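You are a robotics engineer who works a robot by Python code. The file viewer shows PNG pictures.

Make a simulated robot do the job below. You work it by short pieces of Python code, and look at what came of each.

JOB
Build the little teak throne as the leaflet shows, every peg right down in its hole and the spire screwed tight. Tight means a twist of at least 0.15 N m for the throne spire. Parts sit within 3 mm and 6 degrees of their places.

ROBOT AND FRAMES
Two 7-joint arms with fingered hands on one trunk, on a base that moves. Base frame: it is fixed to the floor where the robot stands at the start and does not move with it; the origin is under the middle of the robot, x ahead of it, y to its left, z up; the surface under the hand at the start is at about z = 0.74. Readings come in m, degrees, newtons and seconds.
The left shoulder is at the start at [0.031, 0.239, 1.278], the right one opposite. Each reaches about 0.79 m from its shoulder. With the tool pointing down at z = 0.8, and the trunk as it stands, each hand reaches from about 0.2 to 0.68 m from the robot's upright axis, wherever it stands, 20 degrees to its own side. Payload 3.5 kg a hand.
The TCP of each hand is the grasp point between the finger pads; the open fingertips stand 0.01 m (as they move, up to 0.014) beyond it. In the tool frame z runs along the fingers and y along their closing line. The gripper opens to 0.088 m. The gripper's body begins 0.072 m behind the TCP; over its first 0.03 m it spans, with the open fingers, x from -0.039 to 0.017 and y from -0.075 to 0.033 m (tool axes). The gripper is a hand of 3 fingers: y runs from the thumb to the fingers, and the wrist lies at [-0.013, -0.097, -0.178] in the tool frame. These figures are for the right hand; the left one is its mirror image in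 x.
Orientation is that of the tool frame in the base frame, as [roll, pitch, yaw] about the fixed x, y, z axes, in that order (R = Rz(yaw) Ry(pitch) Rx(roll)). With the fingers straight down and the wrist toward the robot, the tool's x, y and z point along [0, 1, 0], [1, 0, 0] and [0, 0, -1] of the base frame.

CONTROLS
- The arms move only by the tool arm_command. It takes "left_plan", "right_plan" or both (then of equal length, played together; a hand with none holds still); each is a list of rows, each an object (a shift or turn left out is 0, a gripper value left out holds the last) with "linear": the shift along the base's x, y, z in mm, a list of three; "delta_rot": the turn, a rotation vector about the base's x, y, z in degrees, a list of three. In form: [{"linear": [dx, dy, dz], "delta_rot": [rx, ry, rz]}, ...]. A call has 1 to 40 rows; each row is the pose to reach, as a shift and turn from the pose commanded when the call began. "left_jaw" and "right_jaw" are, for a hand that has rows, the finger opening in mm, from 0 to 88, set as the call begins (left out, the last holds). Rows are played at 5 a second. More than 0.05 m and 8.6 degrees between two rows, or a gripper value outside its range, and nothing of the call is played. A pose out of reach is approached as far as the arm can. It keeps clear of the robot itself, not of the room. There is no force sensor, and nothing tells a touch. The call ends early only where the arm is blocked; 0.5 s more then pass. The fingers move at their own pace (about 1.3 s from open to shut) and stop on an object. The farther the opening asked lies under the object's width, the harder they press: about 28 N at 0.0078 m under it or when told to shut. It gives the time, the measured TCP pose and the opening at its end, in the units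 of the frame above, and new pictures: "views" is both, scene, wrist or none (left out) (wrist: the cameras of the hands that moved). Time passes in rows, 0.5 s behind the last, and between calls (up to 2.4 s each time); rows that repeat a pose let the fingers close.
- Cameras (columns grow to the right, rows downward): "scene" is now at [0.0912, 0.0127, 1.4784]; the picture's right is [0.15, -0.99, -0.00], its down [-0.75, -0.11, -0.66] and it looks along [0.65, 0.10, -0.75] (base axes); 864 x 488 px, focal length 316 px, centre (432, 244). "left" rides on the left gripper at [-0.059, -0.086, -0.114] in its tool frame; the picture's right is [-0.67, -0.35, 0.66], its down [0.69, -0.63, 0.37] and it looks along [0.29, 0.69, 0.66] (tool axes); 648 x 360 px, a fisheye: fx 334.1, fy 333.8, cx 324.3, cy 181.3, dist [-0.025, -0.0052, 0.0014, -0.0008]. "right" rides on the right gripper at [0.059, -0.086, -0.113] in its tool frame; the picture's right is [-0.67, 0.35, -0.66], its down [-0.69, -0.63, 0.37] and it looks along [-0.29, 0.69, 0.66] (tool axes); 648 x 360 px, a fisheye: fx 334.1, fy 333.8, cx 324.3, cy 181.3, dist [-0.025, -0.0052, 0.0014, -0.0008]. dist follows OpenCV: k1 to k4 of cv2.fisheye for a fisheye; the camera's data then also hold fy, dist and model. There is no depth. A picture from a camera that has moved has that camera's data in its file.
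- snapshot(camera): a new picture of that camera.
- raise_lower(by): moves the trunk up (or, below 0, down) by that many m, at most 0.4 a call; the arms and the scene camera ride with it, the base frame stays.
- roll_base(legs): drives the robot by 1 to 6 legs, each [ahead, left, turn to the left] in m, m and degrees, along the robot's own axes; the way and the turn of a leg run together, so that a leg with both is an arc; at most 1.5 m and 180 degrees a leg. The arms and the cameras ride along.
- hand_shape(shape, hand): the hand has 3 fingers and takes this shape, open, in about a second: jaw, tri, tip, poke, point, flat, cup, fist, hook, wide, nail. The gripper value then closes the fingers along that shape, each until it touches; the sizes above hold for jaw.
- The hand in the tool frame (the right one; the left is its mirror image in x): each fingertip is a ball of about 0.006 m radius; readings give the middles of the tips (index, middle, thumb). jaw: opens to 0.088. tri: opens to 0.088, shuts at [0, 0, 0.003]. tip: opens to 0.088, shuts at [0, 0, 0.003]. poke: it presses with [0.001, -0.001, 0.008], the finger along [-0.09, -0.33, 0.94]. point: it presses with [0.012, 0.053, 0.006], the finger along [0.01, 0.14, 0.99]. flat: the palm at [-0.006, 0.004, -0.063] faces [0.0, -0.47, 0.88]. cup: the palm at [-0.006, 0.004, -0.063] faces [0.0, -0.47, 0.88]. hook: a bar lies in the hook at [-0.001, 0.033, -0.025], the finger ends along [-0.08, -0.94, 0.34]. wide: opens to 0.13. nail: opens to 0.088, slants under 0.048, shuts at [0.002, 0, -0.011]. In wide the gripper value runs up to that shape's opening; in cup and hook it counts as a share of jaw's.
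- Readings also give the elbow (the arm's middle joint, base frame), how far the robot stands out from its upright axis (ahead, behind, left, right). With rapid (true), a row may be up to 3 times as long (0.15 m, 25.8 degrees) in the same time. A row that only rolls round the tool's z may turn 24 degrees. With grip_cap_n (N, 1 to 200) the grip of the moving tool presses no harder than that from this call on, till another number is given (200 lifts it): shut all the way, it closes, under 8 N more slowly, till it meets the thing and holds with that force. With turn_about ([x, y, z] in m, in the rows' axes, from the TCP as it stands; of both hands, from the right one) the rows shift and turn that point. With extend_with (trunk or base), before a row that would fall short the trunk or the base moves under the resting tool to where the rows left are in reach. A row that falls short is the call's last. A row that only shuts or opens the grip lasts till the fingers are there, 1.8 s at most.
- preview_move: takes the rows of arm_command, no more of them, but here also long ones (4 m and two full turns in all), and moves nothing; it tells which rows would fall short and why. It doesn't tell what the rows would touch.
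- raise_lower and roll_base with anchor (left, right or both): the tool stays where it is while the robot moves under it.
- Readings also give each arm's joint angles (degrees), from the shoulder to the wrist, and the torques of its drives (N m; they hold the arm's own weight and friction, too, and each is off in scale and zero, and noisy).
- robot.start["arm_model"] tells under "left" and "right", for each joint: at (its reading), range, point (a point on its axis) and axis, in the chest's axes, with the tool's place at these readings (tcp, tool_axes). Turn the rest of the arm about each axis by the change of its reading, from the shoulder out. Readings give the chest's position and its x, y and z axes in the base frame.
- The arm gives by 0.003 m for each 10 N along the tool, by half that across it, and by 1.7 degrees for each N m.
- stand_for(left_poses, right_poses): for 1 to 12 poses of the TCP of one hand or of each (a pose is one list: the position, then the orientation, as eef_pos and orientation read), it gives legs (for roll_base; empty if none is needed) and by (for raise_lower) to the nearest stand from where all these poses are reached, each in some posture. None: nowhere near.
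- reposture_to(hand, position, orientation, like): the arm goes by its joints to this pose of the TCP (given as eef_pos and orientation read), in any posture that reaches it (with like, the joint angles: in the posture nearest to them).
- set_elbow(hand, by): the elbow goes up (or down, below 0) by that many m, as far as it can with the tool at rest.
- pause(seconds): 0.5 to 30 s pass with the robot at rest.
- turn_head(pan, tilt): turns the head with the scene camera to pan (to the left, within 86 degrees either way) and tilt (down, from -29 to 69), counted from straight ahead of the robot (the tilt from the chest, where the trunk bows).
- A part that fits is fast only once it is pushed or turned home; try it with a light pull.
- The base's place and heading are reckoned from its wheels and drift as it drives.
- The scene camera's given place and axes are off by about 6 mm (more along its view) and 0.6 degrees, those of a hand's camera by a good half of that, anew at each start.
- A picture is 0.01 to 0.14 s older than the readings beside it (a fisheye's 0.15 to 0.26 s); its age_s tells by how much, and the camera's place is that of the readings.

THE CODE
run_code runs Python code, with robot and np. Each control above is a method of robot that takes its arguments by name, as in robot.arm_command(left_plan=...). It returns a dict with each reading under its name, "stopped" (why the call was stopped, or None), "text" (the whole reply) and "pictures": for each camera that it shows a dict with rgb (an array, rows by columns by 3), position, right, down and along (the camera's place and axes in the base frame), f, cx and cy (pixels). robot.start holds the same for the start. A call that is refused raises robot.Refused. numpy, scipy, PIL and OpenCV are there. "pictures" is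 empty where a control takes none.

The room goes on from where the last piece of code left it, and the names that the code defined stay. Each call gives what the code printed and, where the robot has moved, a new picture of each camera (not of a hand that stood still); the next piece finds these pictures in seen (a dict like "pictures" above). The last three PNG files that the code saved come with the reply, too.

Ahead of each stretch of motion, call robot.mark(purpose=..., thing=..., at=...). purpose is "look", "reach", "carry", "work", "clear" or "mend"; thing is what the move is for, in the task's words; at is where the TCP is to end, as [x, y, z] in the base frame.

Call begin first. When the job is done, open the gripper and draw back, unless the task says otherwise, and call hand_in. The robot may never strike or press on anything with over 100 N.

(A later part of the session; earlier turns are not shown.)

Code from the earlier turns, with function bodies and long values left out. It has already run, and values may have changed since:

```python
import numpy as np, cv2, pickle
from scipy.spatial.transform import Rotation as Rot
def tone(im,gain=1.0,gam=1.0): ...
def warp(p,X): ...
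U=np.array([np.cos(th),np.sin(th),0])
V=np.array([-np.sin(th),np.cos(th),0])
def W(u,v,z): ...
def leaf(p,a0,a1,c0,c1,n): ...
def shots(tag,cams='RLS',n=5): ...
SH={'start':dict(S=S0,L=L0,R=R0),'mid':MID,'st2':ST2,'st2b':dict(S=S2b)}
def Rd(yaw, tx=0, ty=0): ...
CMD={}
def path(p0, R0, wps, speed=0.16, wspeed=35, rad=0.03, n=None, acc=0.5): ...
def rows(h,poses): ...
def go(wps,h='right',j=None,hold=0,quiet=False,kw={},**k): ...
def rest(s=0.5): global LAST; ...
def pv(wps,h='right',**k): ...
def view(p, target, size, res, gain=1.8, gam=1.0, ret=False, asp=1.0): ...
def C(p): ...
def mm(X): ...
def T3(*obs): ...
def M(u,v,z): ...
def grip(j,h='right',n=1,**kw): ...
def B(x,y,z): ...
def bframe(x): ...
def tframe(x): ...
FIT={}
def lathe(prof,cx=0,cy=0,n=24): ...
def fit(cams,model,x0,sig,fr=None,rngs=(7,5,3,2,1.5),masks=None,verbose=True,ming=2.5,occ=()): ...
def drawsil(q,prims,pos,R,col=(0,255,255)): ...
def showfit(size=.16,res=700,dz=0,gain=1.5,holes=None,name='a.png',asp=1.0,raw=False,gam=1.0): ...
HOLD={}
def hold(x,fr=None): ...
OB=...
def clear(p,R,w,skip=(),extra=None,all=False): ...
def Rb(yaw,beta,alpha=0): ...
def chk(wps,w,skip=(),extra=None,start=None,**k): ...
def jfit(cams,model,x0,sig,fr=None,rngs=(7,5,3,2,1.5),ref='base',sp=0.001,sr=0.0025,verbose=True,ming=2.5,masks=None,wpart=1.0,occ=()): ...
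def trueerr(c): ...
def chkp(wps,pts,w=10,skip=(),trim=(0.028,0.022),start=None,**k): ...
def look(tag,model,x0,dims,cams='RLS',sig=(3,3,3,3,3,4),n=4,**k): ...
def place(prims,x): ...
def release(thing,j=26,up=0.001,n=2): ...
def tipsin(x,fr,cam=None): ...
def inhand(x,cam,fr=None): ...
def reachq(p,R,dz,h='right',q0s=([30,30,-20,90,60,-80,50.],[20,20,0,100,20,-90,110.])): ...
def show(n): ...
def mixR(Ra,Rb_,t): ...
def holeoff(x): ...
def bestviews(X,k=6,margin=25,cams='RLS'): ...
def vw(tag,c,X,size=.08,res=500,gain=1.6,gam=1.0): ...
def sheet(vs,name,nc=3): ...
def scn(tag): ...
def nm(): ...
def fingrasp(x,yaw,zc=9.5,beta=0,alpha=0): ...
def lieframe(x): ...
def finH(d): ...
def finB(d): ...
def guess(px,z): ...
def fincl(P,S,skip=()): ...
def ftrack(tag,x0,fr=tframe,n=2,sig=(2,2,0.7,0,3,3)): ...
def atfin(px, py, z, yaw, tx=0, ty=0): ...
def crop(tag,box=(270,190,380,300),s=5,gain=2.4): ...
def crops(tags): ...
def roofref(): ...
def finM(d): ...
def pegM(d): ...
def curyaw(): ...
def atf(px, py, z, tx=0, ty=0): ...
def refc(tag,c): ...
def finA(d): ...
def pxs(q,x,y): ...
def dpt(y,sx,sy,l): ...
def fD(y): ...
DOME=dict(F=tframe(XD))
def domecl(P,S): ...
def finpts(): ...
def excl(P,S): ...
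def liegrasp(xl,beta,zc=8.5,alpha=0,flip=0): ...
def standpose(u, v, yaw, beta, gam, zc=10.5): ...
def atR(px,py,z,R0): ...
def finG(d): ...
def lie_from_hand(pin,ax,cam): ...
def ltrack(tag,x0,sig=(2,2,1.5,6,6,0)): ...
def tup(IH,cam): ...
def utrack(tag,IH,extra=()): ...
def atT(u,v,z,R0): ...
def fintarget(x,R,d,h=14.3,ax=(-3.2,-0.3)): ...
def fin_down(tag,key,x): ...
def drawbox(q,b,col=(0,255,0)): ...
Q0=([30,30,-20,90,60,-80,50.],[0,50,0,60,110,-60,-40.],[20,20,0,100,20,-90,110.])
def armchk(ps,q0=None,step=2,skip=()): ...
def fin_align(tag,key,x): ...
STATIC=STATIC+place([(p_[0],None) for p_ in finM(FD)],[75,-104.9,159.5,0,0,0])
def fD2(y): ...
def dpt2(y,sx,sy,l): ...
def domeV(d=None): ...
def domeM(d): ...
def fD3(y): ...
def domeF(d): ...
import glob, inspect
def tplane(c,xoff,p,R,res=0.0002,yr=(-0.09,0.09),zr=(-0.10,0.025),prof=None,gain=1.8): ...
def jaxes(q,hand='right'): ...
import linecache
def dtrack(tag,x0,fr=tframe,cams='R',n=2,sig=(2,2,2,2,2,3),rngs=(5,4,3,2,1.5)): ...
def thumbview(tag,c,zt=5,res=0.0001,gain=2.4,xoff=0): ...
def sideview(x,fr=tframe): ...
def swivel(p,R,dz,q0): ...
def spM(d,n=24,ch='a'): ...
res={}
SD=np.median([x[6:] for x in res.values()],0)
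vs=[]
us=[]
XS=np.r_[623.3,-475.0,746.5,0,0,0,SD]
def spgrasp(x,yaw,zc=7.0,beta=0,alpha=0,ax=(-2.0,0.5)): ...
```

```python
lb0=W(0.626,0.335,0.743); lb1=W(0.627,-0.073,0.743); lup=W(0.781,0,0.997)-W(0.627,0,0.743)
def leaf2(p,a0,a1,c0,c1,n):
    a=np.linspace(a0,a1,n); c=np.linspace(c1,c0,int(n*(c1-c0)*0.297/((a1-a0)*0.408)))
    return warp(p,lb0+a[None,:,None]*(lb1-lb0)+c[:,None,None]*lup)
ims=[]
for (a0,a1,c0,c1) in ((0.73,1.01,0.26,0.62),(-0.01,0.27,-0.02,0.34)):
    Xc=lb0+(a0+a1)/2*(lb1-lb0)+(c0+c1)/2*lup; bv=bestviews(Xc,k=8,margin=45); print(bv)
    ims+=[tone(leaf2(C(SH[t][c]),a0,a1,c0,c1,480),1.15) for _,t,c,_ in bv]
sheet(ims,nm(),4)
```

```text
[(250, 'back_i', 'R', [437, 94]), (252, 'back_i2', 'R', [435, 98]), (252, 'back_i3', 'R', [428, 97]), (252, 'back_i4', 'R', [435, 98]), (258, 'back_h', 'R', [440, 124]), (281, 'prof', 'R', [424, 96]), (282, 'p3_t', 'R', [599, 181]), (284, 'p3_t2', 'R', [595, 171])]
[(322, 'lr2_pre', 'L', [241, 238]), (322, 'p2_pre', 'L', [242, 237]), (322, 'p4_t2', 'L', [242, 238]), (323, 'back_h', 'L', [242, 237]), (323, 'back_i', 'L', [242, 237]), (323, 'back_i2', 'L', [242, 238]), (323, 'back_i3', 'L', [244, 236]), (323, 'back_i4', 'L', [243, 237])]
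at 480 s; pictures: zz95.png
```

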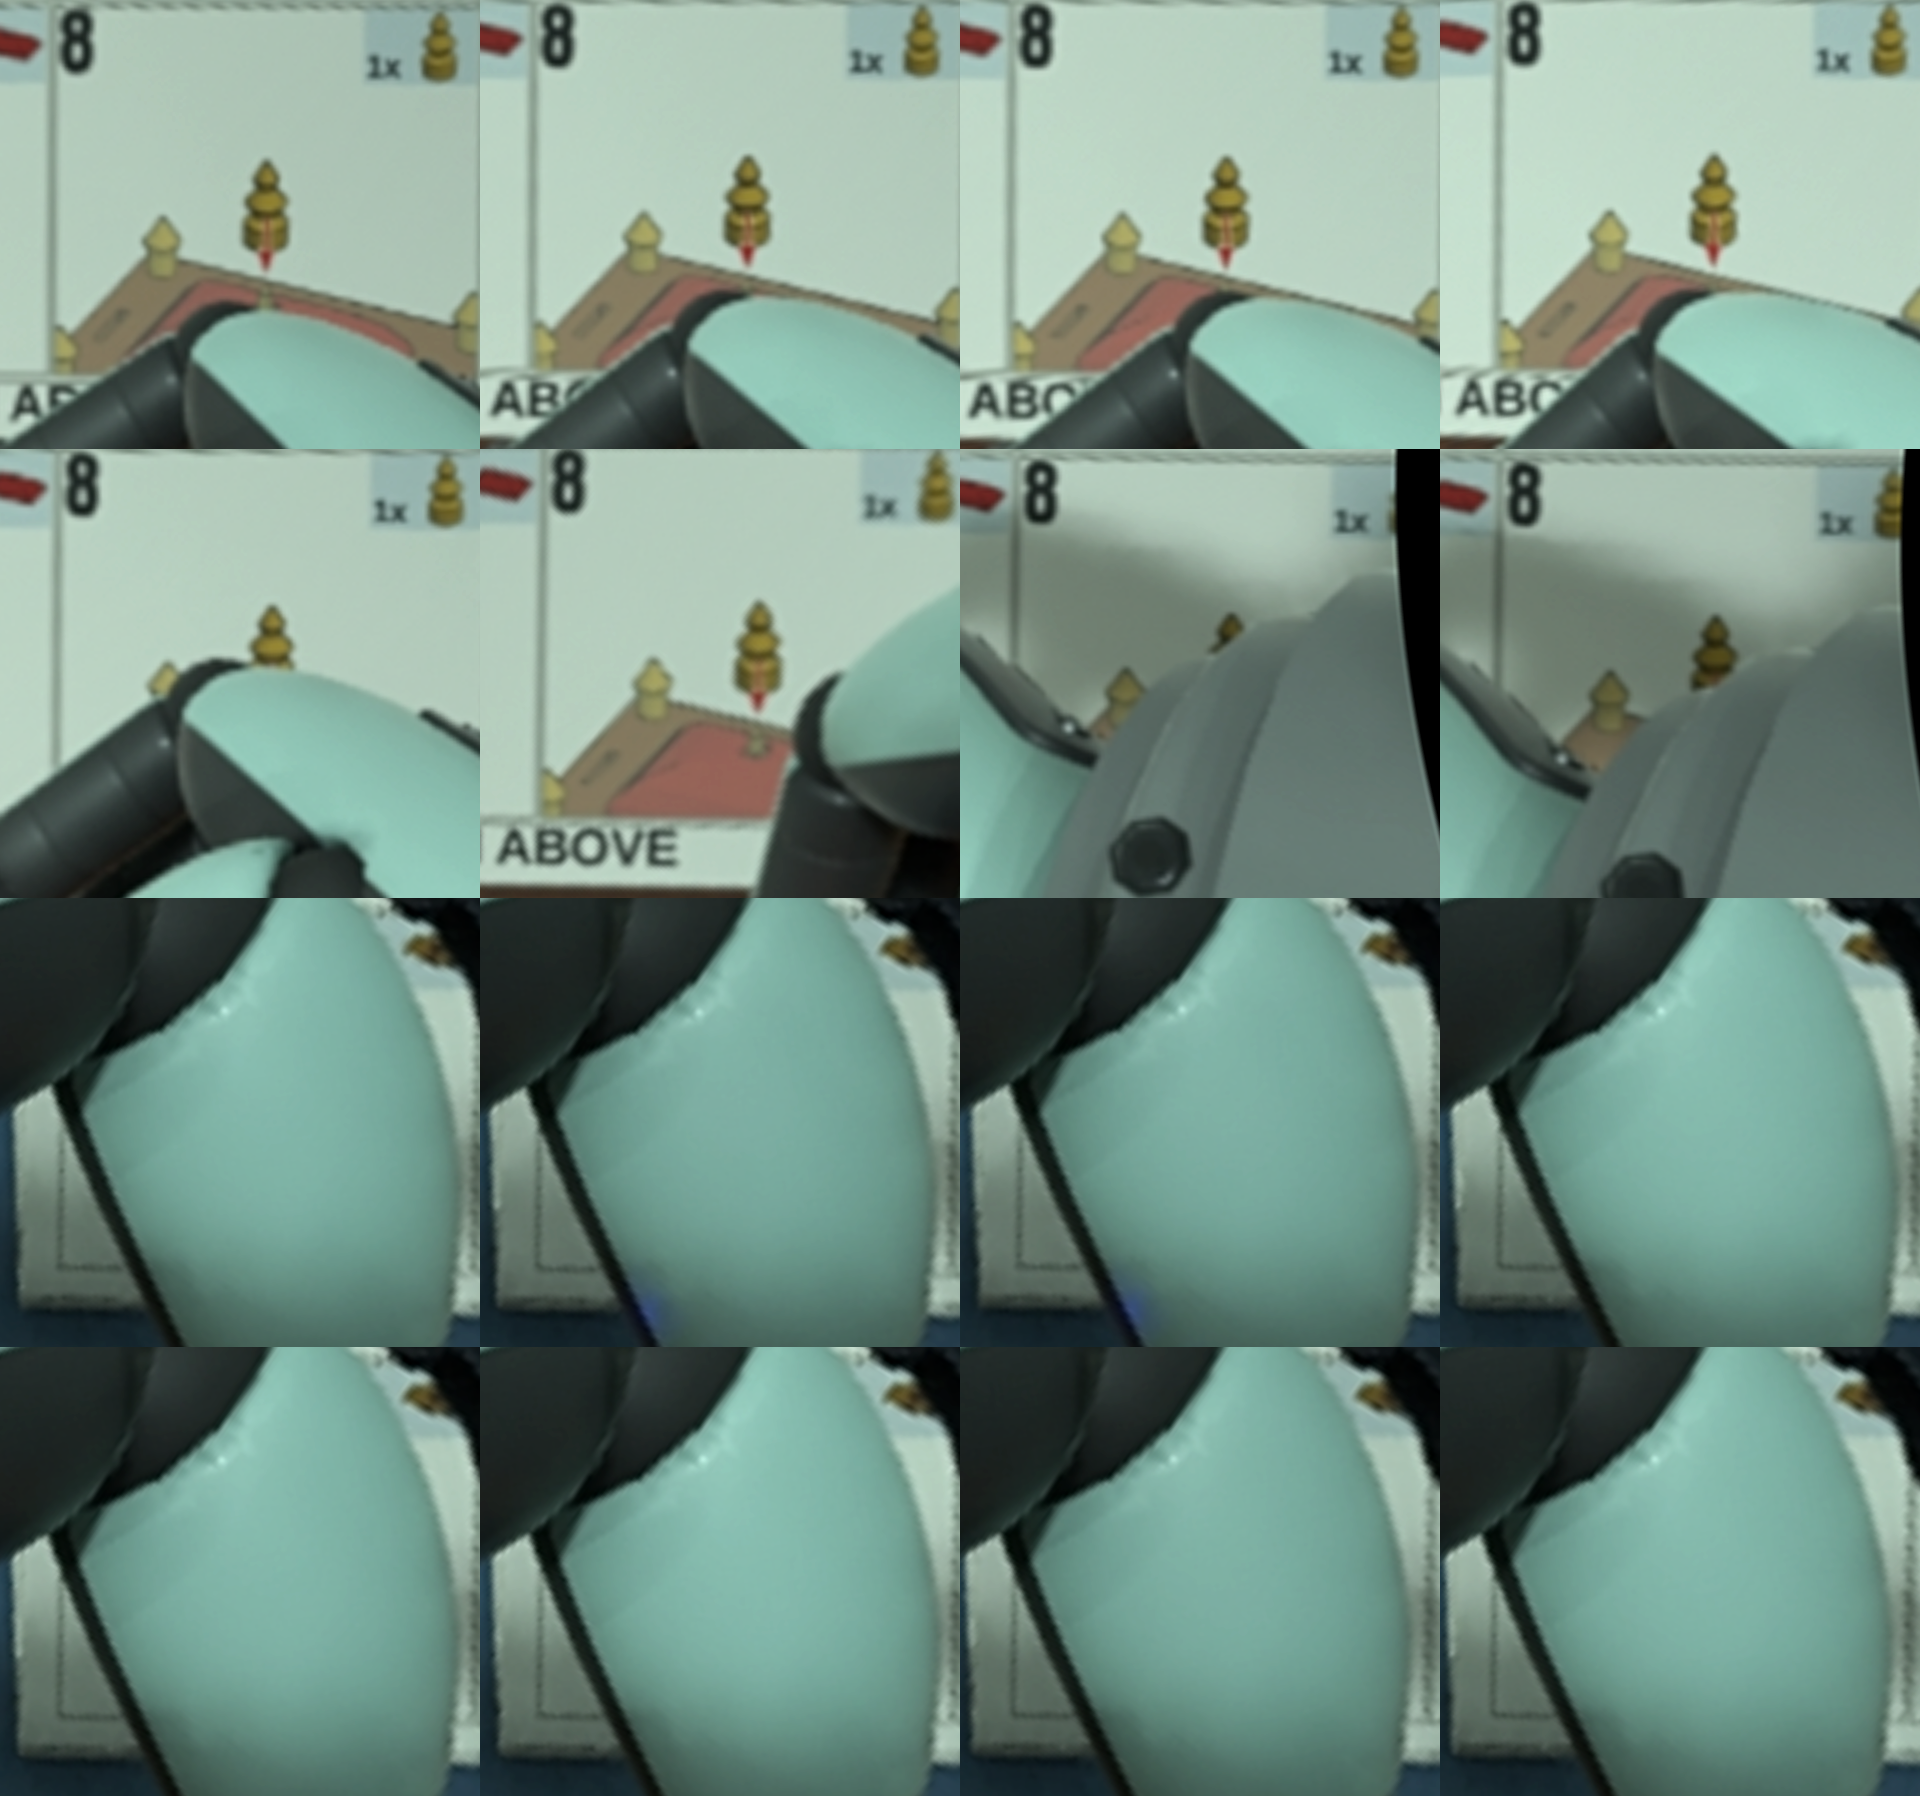

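```python
a0,a1,c0,c1=(-0.01,0.27,-0.02,0.34)
Xc=lb0+(a0+a1)/2*(lb1-lb0)+(c0+c1)/2*lup; bv=bestviews(Xc,k=400,margin=20); good=[]
for d,t,c,px in bv:
    im=leaf2(C(SH[t][c]),a0,a1,c0,c1,60).astype(float)
    teal=((im[...,1]-im[...,0])>22).mean(); dark=(im.mean(2)<55).mean()
    if teal<0.12 and dark<0.2: good.append((d,t,c))
print(len(good),good[:30])
sheet([tone(leaf2(C(SH[t][c]),a0,a1,c0,c1,480),1.3) for d,t,c in good[:16:2]],nm(),4)
```

```text
12 [(433, 'd_i', 'R'), (442, 'd_h2', 'R'), (488, 'roof_d', 'R'), (499, 'roof_i', 'R'), (505, 'roof_h2', 'R'), (507, 'roof_h', 'R'), (765, 'low2', 'S'), (766, 'low', 'S'), (766, 'w1', 'S'), (945, 'mid', 'S'), (946, 'st2', 'S'), (959, 'st2b', 'S')]
at 480 s; pictures: zz96.png
```

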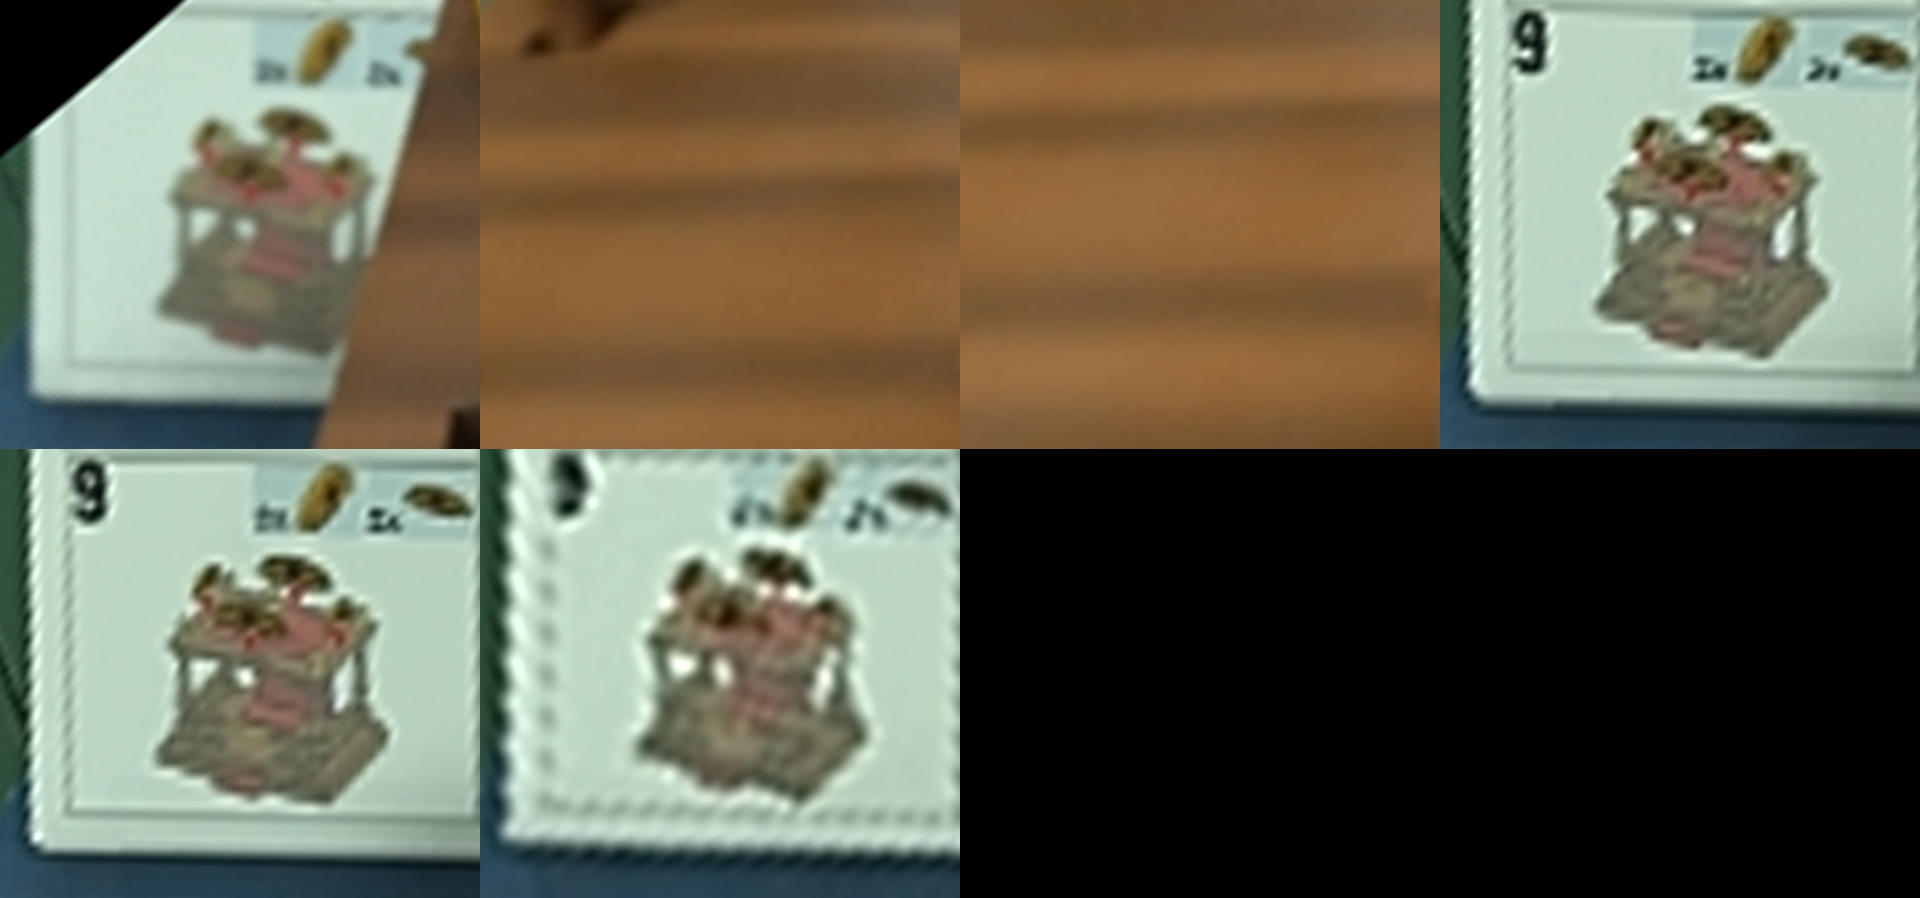

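```python
DOME['F']=bframe([0,0,159.3,0,0,0])
c0,R0=CMD['right']; m0=mm(c0)
pg,Rg=spgrasp(XS,-90); pA=pg+[0,0,0.056]
wps=[(c0+[0,0,0.075],R0),(M(520,-120,1030),Rd(-5,1)),(M(590,-360,940),Rd(-60)),(pA+[0,0,0.02],Rg),(pA,Rg)]
chk(wps,104,skip=('roof',),extra=domecl,rad=0.03)
ps=path(c0,R0,wps,speed=0.2,wspeed=38,rad=0.03); armchk(ps)
pv(wps+[(pg,Rg)],speed=0.2,wspeed=38,rad=0.03)
```

```text
min clear -2.5 dome at [473.9  63.8 945.3]
arm (85, 'finFR', [473.9, 63.8, 952.9]) end q [30, 52, -28, 45, 57, -96, 139] elbow [ 348.  -400.  1099.8] wrist [ 612.6 -377.6  990.1]
22 every row is in reach
at 480 s; pictures: scene
```

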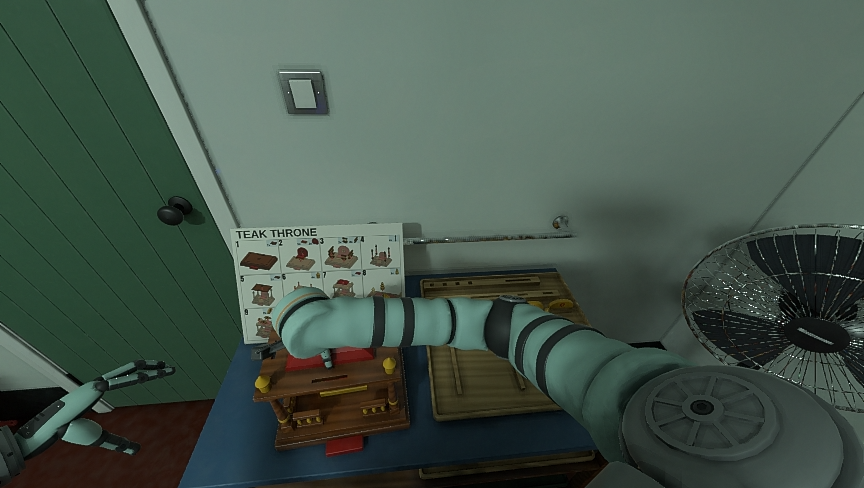

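```python
chk(wps[1:],104,extra=domecl,rad=0.03,start=wps[0])
release('dome',j=110,up=0.002,n=2)
robot.mark(purpose="reach",thing="spire",at=pg.tolist())
go(wps,speed=0.2,wspeed=38,rad=0.03)
LAST=robot.hand_shape(shape='jaw',hand='right'); print(LAST['stopped'],LAST['right_gripper_width'],LAST['right_fingertips'],LAST['trunk travel left (down, up)'])
o=shots('s_pre','RLS',4); cR=C(o['R']); trueerr(cR)
xs0=fit([cR],spM,XS,[3,3,0.3,0,0,0]+[0]*12,fr=tframe,rngs=(7,5,3,2,1.5),ming=2)
showfit(.12,700,25,name=nm(),gain=1.8,raw=True)
xdf=jfit([C(o[c]) for c in 'LS'],domeM,[0,0,159.3,0,0,0,7.75],[2,2,2,2,2,2,0],sp=0.0015,sr=0.003,rngs=(5,3,2,1.5))
showfit(.3,800,0,name=nm(),gain=1.8)
```

```text
min clear 18.1 crest4 at [ 625.3 -474.5  812.3]
right at [ 626.7 -472.7  813.4] err uvz [1.4 1.8 1.1] rot [ 0.2  0.2 -0.1] w 0.1126 q [28, 52, -24, 48, 55, -99, 140] elb [ 0.343 -0.402  1.094]
None 0.083 [[0.0048, 0.0498, 0.0018], [-0.0088, 0.0496, 0.0031], [-0.0001, -0.0499, 0.0012]] [-0.33, 0.124]
true tcp - cmd [ 1.5 -0.8  0.8] [0.43 0.12 0.03]
fit [624.1, -475.98, 746.74, 0.0, 0.0, 0.0, 13.14, 12.7, 6.18, 17.09, 13.1, 27.04, 5.05, 37.21, 8.08, 42.0, 1.4, 54.86] 
 sd [0.12, 0.15, 0.26, 0.0, 0.0, 0.0, 0.0, 0.0, 0.0, 0.0, 0.0, 0.0, 0.0, 0.0, 0.0, 0.0, 0.0, 0.0] [(141, 0.37)]
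fit [-0.46, -0.02, 158.51, 0.16, 0.31, 0.86, 7.75] 
 sd [0.28, 0.26, 0.21, 0.27, 0.18, 0.22, 0.0]
   left [ 0.2  2.3 -0.2 -0.1 -1.2  0.1] (126, 0.18) [(138, 0.11), (749, 0.25)]
   scene [ 0.4 -0.3 -1.1  0.3  0.6 -0.3] (92, 0.15) [(72, 0.11), (434, 0.21)]
at 487 s; pictures: scene, right, zz97.png, zz98.png
```

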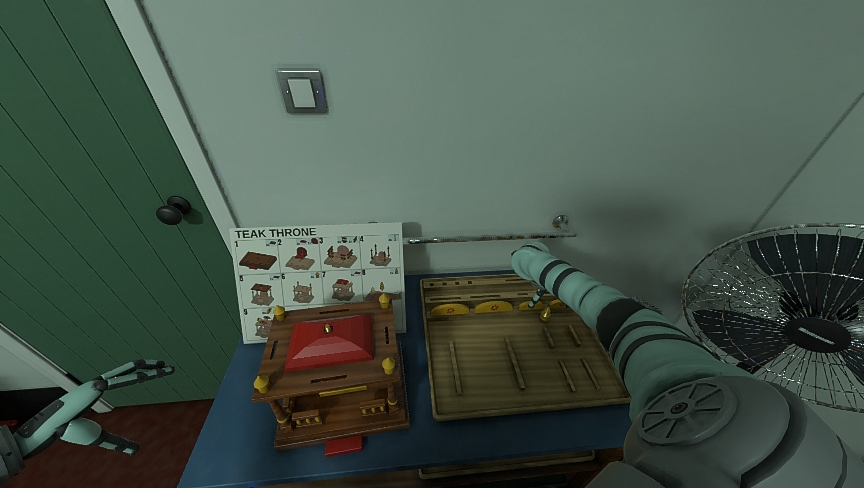

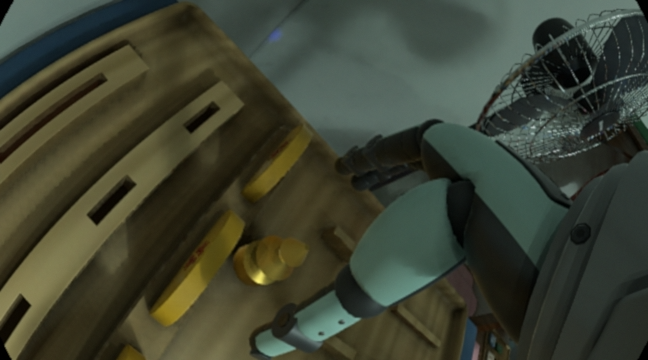

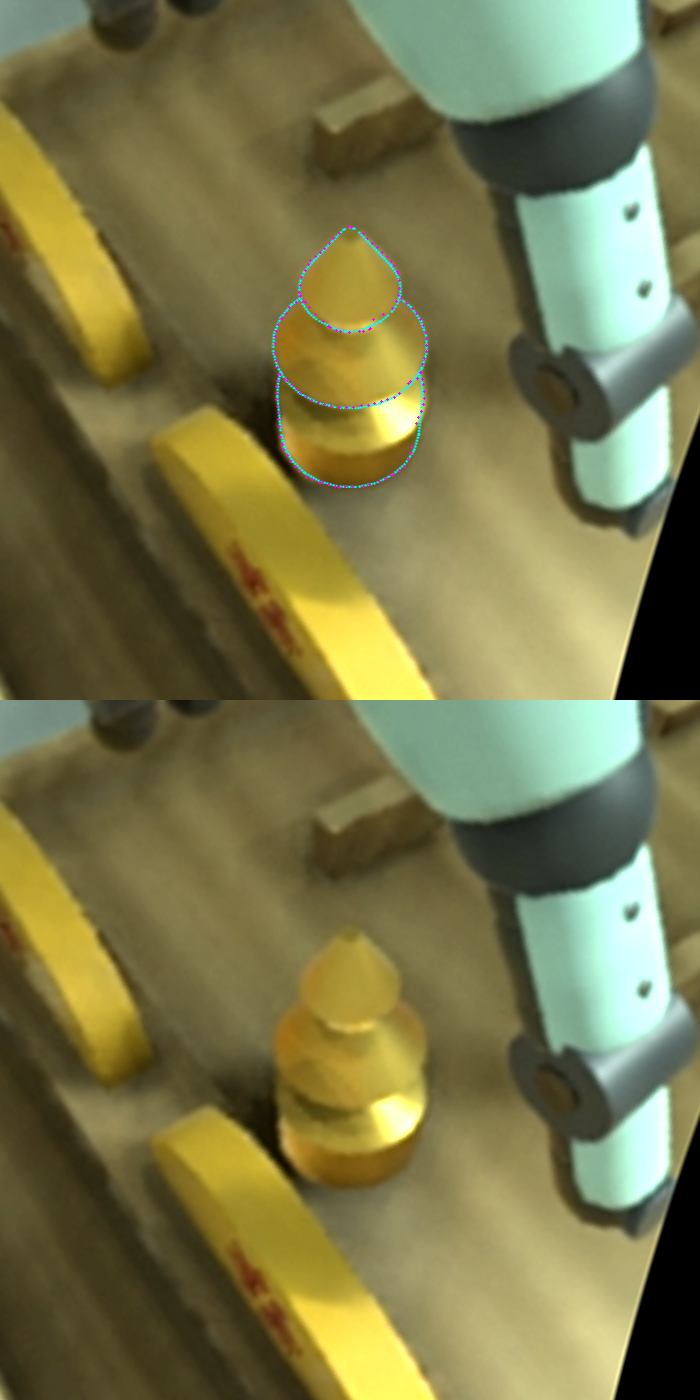

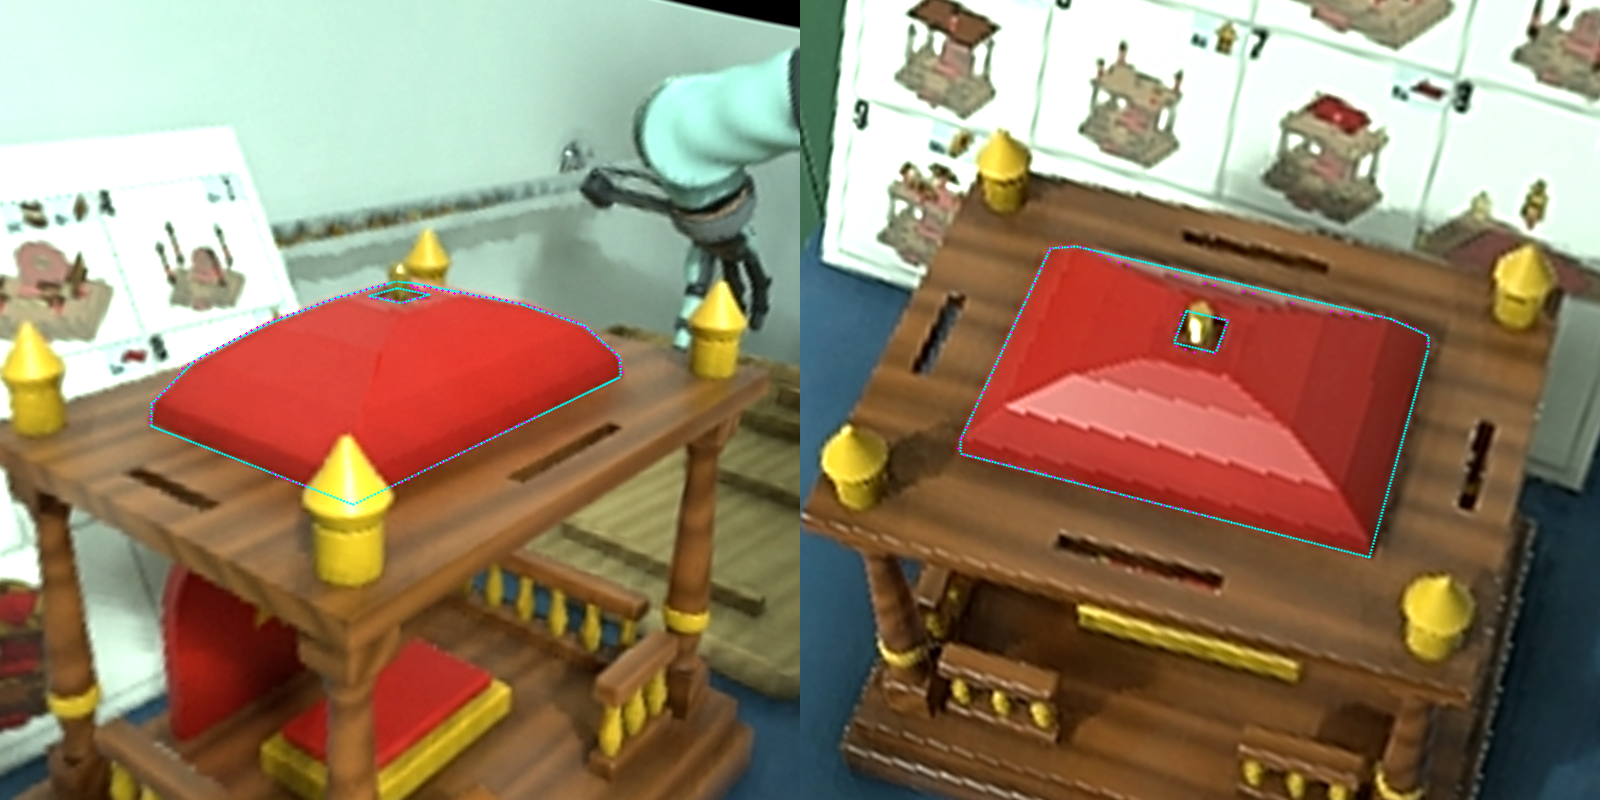

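```python
STATIC+= place([(domeV(),'r')],[0,0,159.3,0,0,0]) if False else []
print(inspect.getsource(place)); print(type(STATIC),len(STATIC))
pg,Rg=spgrasp(xs0,-90,zc=7.0); pg=pg-M(1.5,-0.8,0.9); print(mm(pg),clear(pg+M(1.5,-0.8,0.9),Rg,40,skip=('spire','tray','table'),all=True))
go([(pg+[0,0,0.03],Rg),(pg,Rg)],j=40,speed=0.07,rad=0.01,acc=0.2); rest(); print(LAST['right_fingertips'],LAST['right_joint torques'])
o=shots('s_g','R',3); cR=C(o['R']); trueerr(cR)
xs1=fit([cR],spM,xs0,[3,3,0.5,0,0,0]+[0]*12,fr=tframe,rngs=(7,5,3,2,1.5),ming=2); print(inhand(xs1,cR,tframe)); tipsin(xs1,tframe,cR)
showfit(.1,700,25,name=nm(),gain=1.8,raw=True)
```

```text
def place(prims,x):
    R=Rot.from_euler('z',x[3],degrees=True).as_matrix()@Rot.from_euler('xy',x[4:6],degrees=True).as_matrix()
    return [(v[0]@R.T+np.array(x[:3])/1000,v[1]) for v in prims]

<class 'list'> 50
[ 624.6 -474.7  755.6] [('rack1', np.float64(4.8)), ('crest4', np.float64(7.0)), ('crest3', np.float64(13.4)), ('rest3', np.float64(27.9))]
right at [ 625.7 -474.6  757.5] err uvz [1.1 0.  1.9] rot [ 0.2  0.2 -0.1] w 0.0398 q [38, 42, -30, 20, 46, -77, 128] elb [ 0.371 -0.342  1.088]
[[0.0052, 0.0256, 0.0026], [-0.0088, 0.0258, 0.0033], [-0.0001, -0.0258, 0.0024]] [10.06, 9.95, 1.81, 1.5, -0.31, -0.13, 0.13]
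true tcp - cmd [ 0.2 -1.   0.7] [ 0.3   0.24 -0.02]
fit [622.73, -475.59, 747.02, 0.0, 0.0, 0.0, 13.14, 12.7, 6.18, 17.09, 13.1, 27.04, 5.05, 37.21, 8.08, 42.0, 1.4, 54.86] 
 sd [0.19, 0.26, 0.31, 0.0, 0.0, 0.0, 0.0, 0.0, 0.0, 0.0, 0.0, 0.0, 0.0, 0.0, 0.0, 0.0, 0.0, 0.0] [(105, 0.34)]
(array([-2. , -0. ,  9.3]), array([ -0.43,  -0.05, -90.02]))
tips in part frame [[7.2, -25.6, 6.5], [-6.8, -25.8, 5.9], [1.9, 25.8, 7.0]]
at 490 s; pictures: scene, right, zz99.png
```

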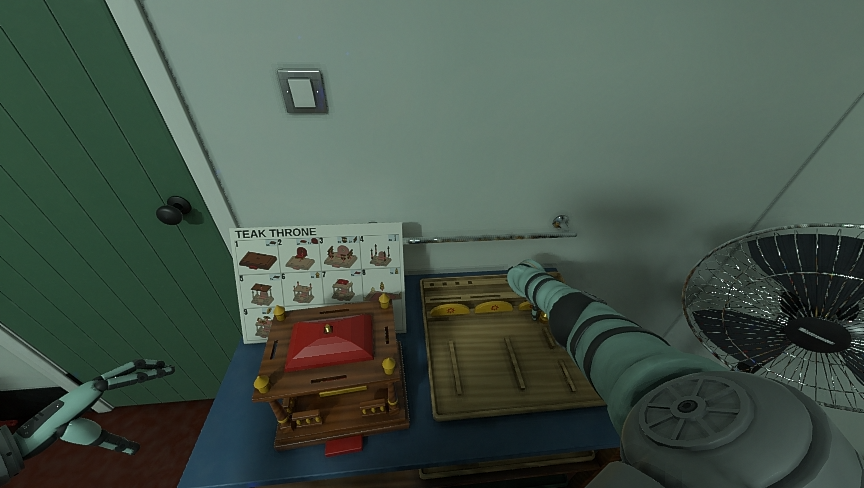

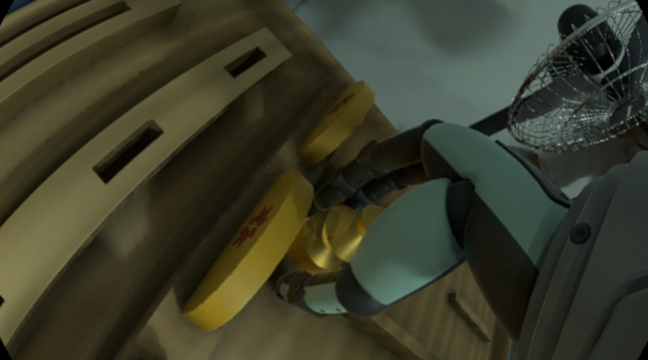

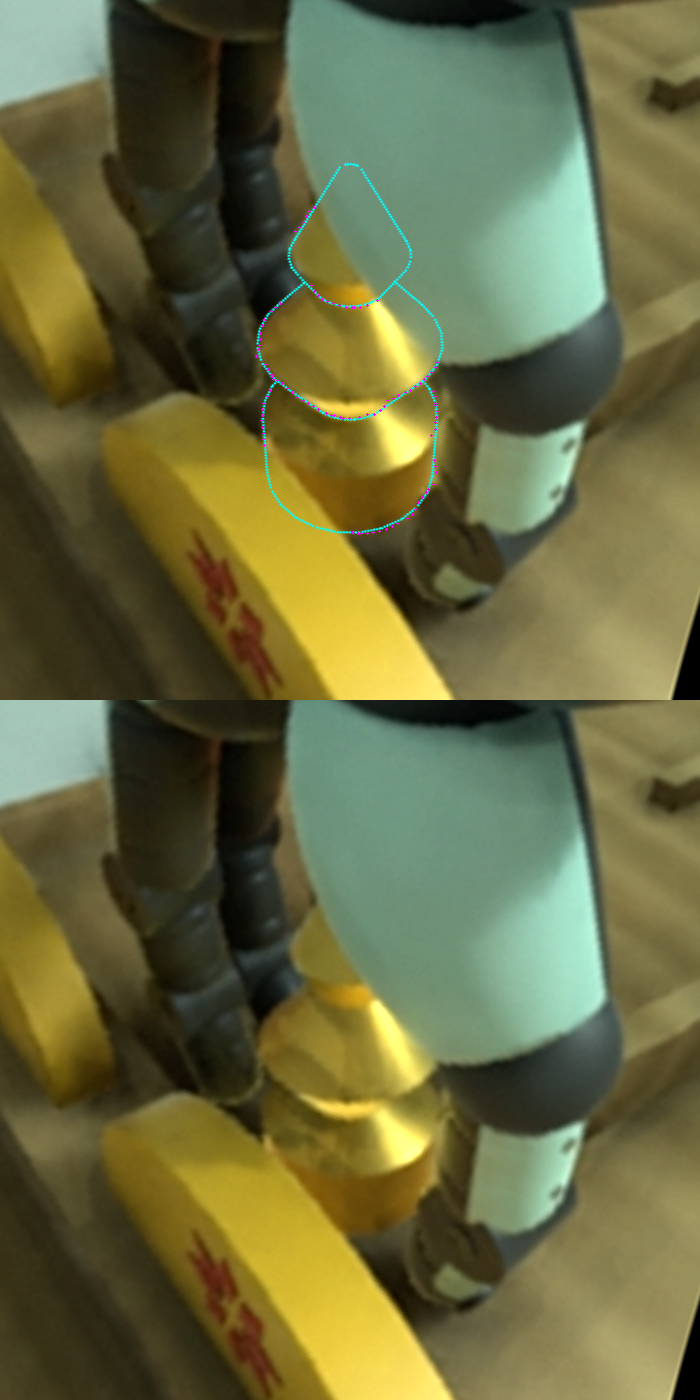

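```python
STATIC+=place([(domeV(),'r')],[0,0,159.3,0,0,0])
grip(20,grip_cap_n=12); print(LAST['right_fingertips'])
c0,R0=CMD['right']
robot.mark(purpose="carry",thing="spire",at=B(0,0,216).tolist())
go([(c0+M(-1,0,12),R0)],n=3); print(LAST['right_fingertips'],LAST['right_joint torques'])
o=shots('s_l','R',3); cR=C(o['R']); trueerr(cR)
x0=xs1.copy(); x0[:3]+=[-1,0,12]
xs2=fit([cR],spM,x0,[2,2,1.5,0,2,2]+[0]*12,fr=tframe,rngs=(6,4,3,2,1.5),ming=2); print(inhand(xs2,cR,tframe)); tipsin(xs2,tframe,cR)
showfit(.1,700,25,name=nm(),gain=1.8,raw=True)
```

```text
right at [ 625.6 -475.   757.2] err uvz [ 1.  -0.4  1.6] rot [ 0.1  0.2 -0.1] w 0.0209 q [37, 43, -30, 21, 46, -78, 129] elb [ 0.368 -0.345  1.086]
[[0.0055, 0.0139, 0.0029], [-0.0091, 0.0155, 0.0032], [-0.0004, -0.0174, 0.0024]]
right at [ 624.5 -475.3  769.6] err uvz [ 0.9 -0.6  2. ] rot [ 0.2  0.2 -0.2] w 0.0208 q [33, 46, -28, 32, 49, -85, 133] elb [ 0.356 -0.369  1.086]
[[0.0055, 0.0139, 0.0029], [-0.0091, 0.0155, 0.0032], [0.0002, -0.018, 0.0016]] [10.81, 10.04, 2.43, 1.31, -0.37, -0.12, 0.07]
true tcp - cmd [1.2 0.7 1.3] [ 0.3   0.18 -0.06]
fit [622.42, -472.47, 758.74, 0.0, 1.01, -1.34, 13.14, 12.7, 6.18, 17.09, 13.1, 27.04, 5.05, 37.21, 8.08, 42.0, 1.4, 54.86] 
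 sd [0.27, 0.42, 0.64, 0.0, 0.66, 0.36, 0.0, 0.0, 0.0, 0.0, 0.0, 0.0, 0.0, 0.0, 0.0, 0.0, 0.0, 0.0] [(88, 0.37)]
(array([-2.4, -1.5, 10.2]), array([ -0.63,   1.75, -90.07]))
tips in part frame [[8.1, -15.3, 7.3], [-6.5, -16.9, 7.4], [2.8, 16.6, 8.4]]
at 493 s; pictures: scene, right, zz100.png
```

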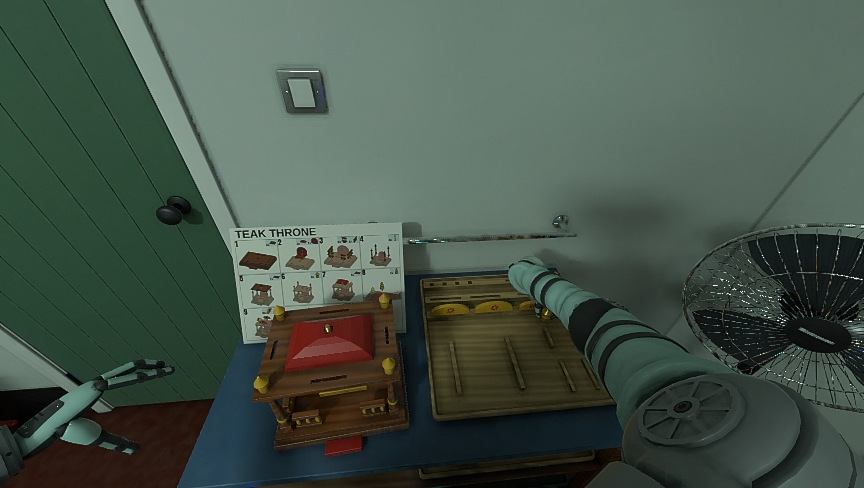

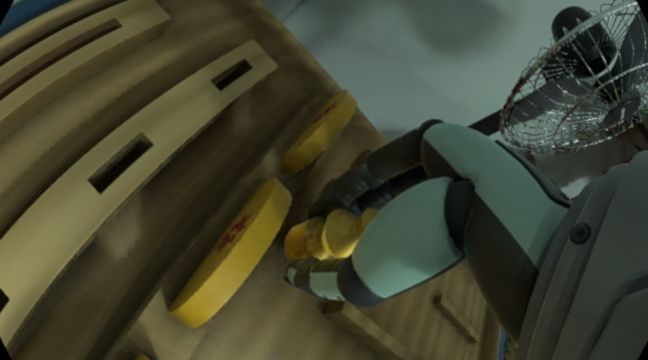

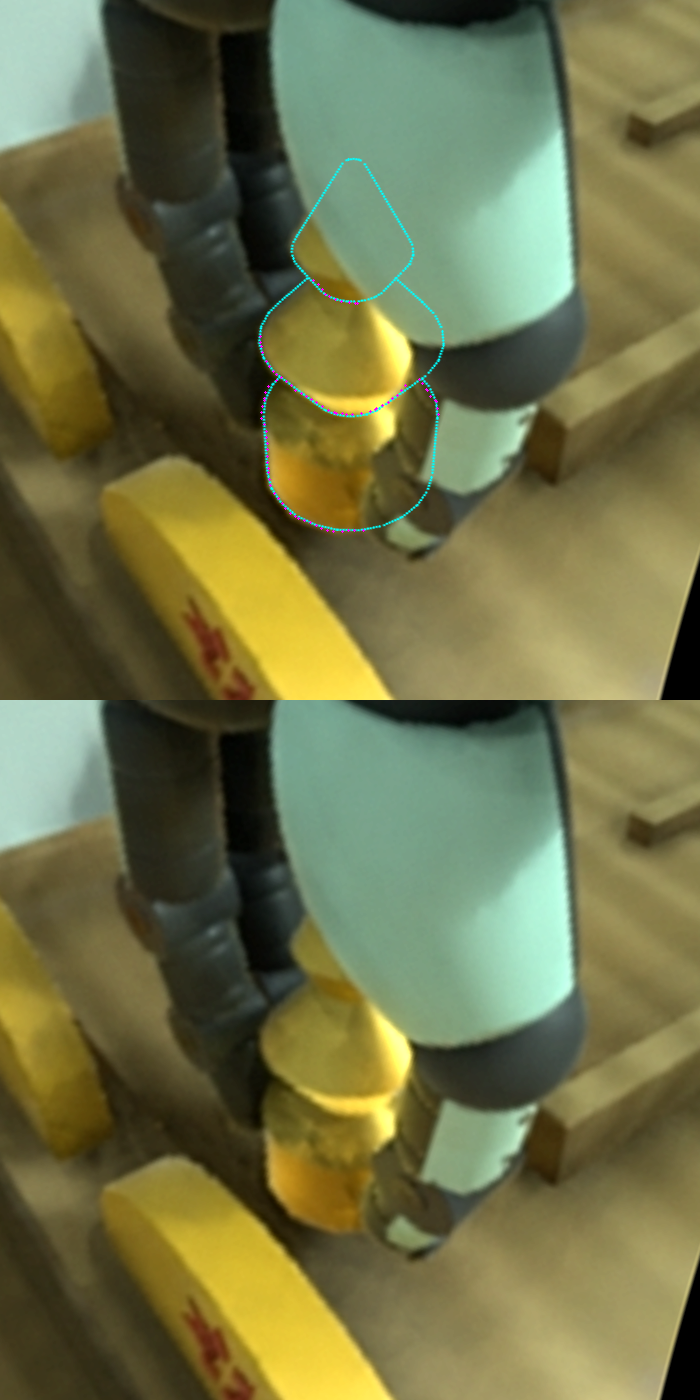

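```python
x_=xs2.copy(); x_[4:6]*=0.5; hold(x_,tframe); HOLD['p']=np.array([-2.2,-1.5,10.2])/1000
c0,R0=CMD['right']; m0=mm(c0)
def spw(Y):
    pH,RH=atR(0,0,215,Rd(Y))
    return [(c0+M(-6,0,62),R0),(M(585,-400,910),Rd(-45)),(M(540,-250,1005),Rd(20)),(M(505,-100,1025),Rd(max(Y-65,60))),(pH+[0,0,0.018]+M(0,-15,0),Rd(Y-10)),(pH,RH)]
spts=np.concatenate([v[0] for v in spM(SD,n=8)])*1000
for Y in (150,170,190):
    wps=spw(Y); ps=path(c0,R0,wps,speed=0.2,wspeed=38,rad=0.03); print(Y,len(ps))
    st=[atR(0,0,208,Rd(y)) for y in np.arange(Y,-31,-20)]
    pp=ps[::3]+[ps[-1]]+st
    t=robot.preview_move(right_plan=rows('right',pp))['text']; print(len(pp),len(pp)-len(st),t[:300])
    armchk(ps)
chkp(spw(170),spts,w=22,skip=('spire','tray'),rad=0.03,trim=(0.0,0.0))
```

```text
part in tool [-1.2 -2.2  8.9] [ -0.1   0.9 -90. ]
150 36
23 13 right hand would fall short: row 10, 11, 12, 13, 14, 15, 16, 17 (row 10: joint 3, 7 at its end (1 is at the shoulder); short by 0.035 m and 191.0 degrees; another posture of the arm reaches the last pose; with extend_with the robot looks for a place from which the rows are in reach)
right fingertips
arm (101, 'crest2', [623.0, -474.7, 773.6]) end q [62, 30, -43, 67, 136, -117, -44] elbow [ 414.9 -220.6 1150.8] wrist [ 566.9   21.4 1180.8]
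170 38
25 14 right hand would fall short: row 10, 11, 12, 13, 14, 15, 16, 17, 18, 19 (row 10: joint 3, 7 at its end (1 is at the shoulder); short by 0.026 m and 194.0 degrees; another posture of the arm reaches the last pose; with extend_with the robot looks for a place from which the rows are in reach)
right fi
arm (100, 'crest2', [623.0, -474.7, 773.5]) end q [68, 25, -47, 56, 147, -133, -54] elbow [ 414.4 -183.5 1169.4] wrist [ 575.7   54.  1180.8]
190 41
27 15 right hand would fall short: row 10, 21, 22, 23, 24, 25, 26, 27 (row 10: the arm would meet the robot's body; short by 0.02 m and 191.0 degrees; another posture of the arm reaches the last pose; with extend_with the robot looks for a place from which the rows are in reach)
right fingertips at the la
arm (100, 'crest2', [623.1, -474.7, 773.1]) end q [74, 20, -53, 47, 158, -149, -62] elbow [ 408.5 -147.9 1188.3] wrist [ 572.8   87.7 1180.8]
hand (np.float64(10.0), 'rack1', array([ 623.5, -474.7,  769.1])) part (np.float64(8.9), 'stud', array([ 476.9,   60.7, 1003.8]))
at 493 s; pictures: scene
```

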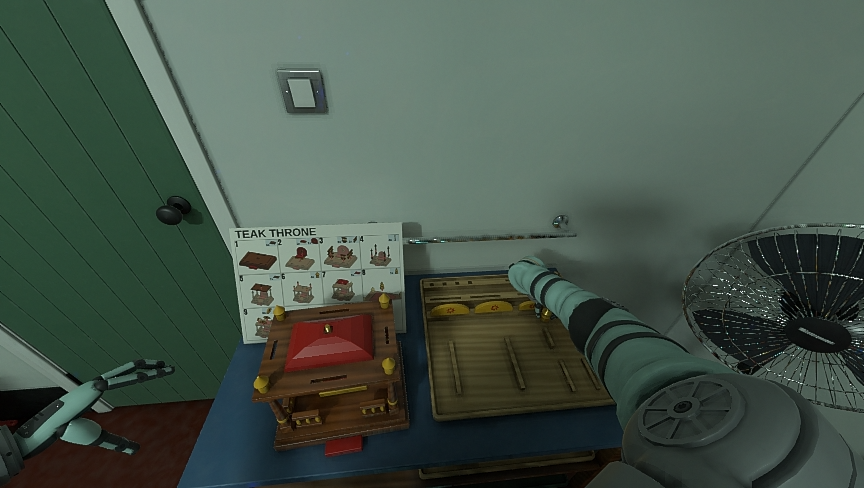

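```python
def rows(h,poses):
    p0,R0=CMD[h]; out=[]; prev_=np.zeros(3)
    for p,R in poses:
        r=Rot.from_matrix(R@R0.T).as_rotvec(degrees=True); n=np.linalg.norm(r)
        if n>1e-6:
            r2=r*(n-360)/n
            if np.linalg.norm(r2-prev_)<np.linalg.norm(r-prev_): r=r2
        prev_=r; out.append({'linear':((p-p0)*1000).round(3).tolist(),'delta_rot':r.round(3).tolist()})
    return out
for Y in (150,170,190):
    wps=spw(Y); ps=path(c0,R0,wps,speed=0.2,wspeed=38,rad=0.03); print(Y,len(ps))
    st=[atR(0,0,208,Rd(y)) for y in np.arange(Y,-31,-20)]
    pp=ps[::3]+[ps[-1]]+st
    t=robot.preview_move(right_plan=rows('right',pp))['text']; print(len(pp),len(pp)-len(st),t[:400])
```

```text
150 36
23 13 every row is in reach
right fingertips at the last pose, as now bent (base frame): [[0.434, 0.249, 0.995], [0.433, 0.235, 0.995], [0.402, 0.248, 0.996]]
170 38
25 14 every row is in reach
right fingertips at the last pose, as now bent (base frame): [[0.434, 0.249, 0.995], [0.433, 0.235, 0.995], [0.402, 0.248, 0.996]]
190 41
27 15 every row is in reach
right fingertips at the last pose, as now bent (base frame): [[0.434, 0.249, 0.995], [0.433, 0.235, 0.995], [0.402, 0.248, 0.996]]
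at 493 s; pictures: scene
```

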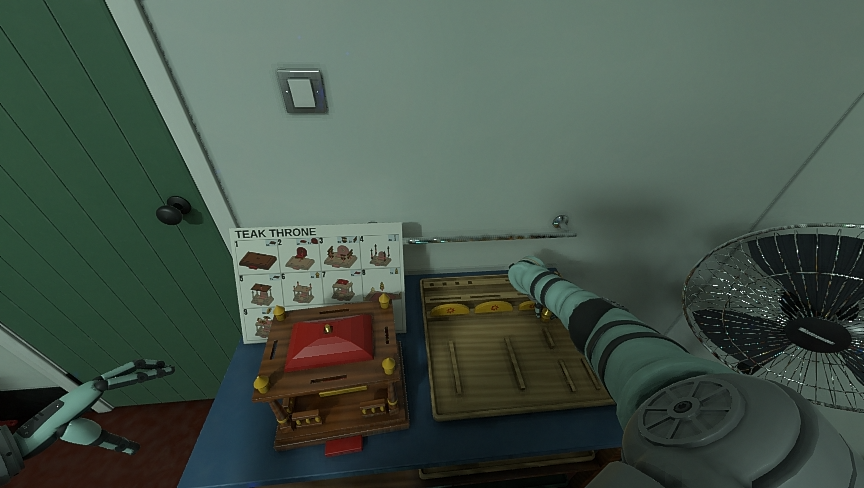

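```python
wps=spw(170)
go(wps,speed=0.2,wspeed=37,rad=0.03); print(LAST['right_fingertips'],LAST['right_joint torques'])
xh=look('s_h',spM,[0,0,215,0,0,0],SD,sig=(3,3,3,0,2,2),n=4,ming=2); cR=FIT['cams'][0]; print(inhand(xh,cR)); tipsin(xh,bframe,cR); trueerr(cR)
showfit(.11,640,15,name=nm(),gain=1.6,raw=True)
```

```text
right at [ 477.5   60.6 1004.8] err uvz [ 0.6 -0.1  1. ] rot [ 0.3 -0.3 -0.2] w 0.0188 q [69, 27, -51, 59, 148, -128, -56] elb [ 0.418 -0.192  1.179]
[[0.0055, 0.0139, 0.0029], [-0.0089, 0.0163, 0.0041], [-0.0003, -0.0187, 0.003]] [15.84, 4.59, 4.87, 1.96, 0.38, 0.1, 0.1]
fit [1.05, 0.01, 210.85, 0.0, -3.95, -0.11, 13.14, 12.7, 6.18, 17.09, 13.1, 27.04, 5.05, 37.21, 8.08, 42.0, 1.4, 54.86] 
 sd [0.35, 0.25, 0.23, 0.0, 0.45, 0.78, 0.0, 0.0, 0.0, 0.0, 0.0, 0.0, 0.0, 0.0, 0.0, 0.0, 0.0, 0.0]
   right [-1.  -1.2  0.9 -4.7 -2.4  1. ] (67, 0.58) [(698, 0.27)]
   left [-0.2  2.4 -0.4  1.5 -0.  -0.5] (17, 0.19) [(133, 0.12), (896, 0.24)]
   scene [ 0.6 -0.2 -1.   0.3  0.4  0.1] (9, 0.16) [(74, 0.1), (499, 0.23)]
(array([-3.9, -1.5, 14.5]), array([  7.16,  -0.46, 166.78]))
tips in part frame [[-17.2, -6.6, 11.0], [-16.3, 8.0, 11.0], [15.9, -8.3, 10.9]]
true tcp - cmd [ 0.6 -1.7  0.1] [ 0.21 -0.69 -0.32]
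at 502 s; pictures: scene, right, zz101.png
```

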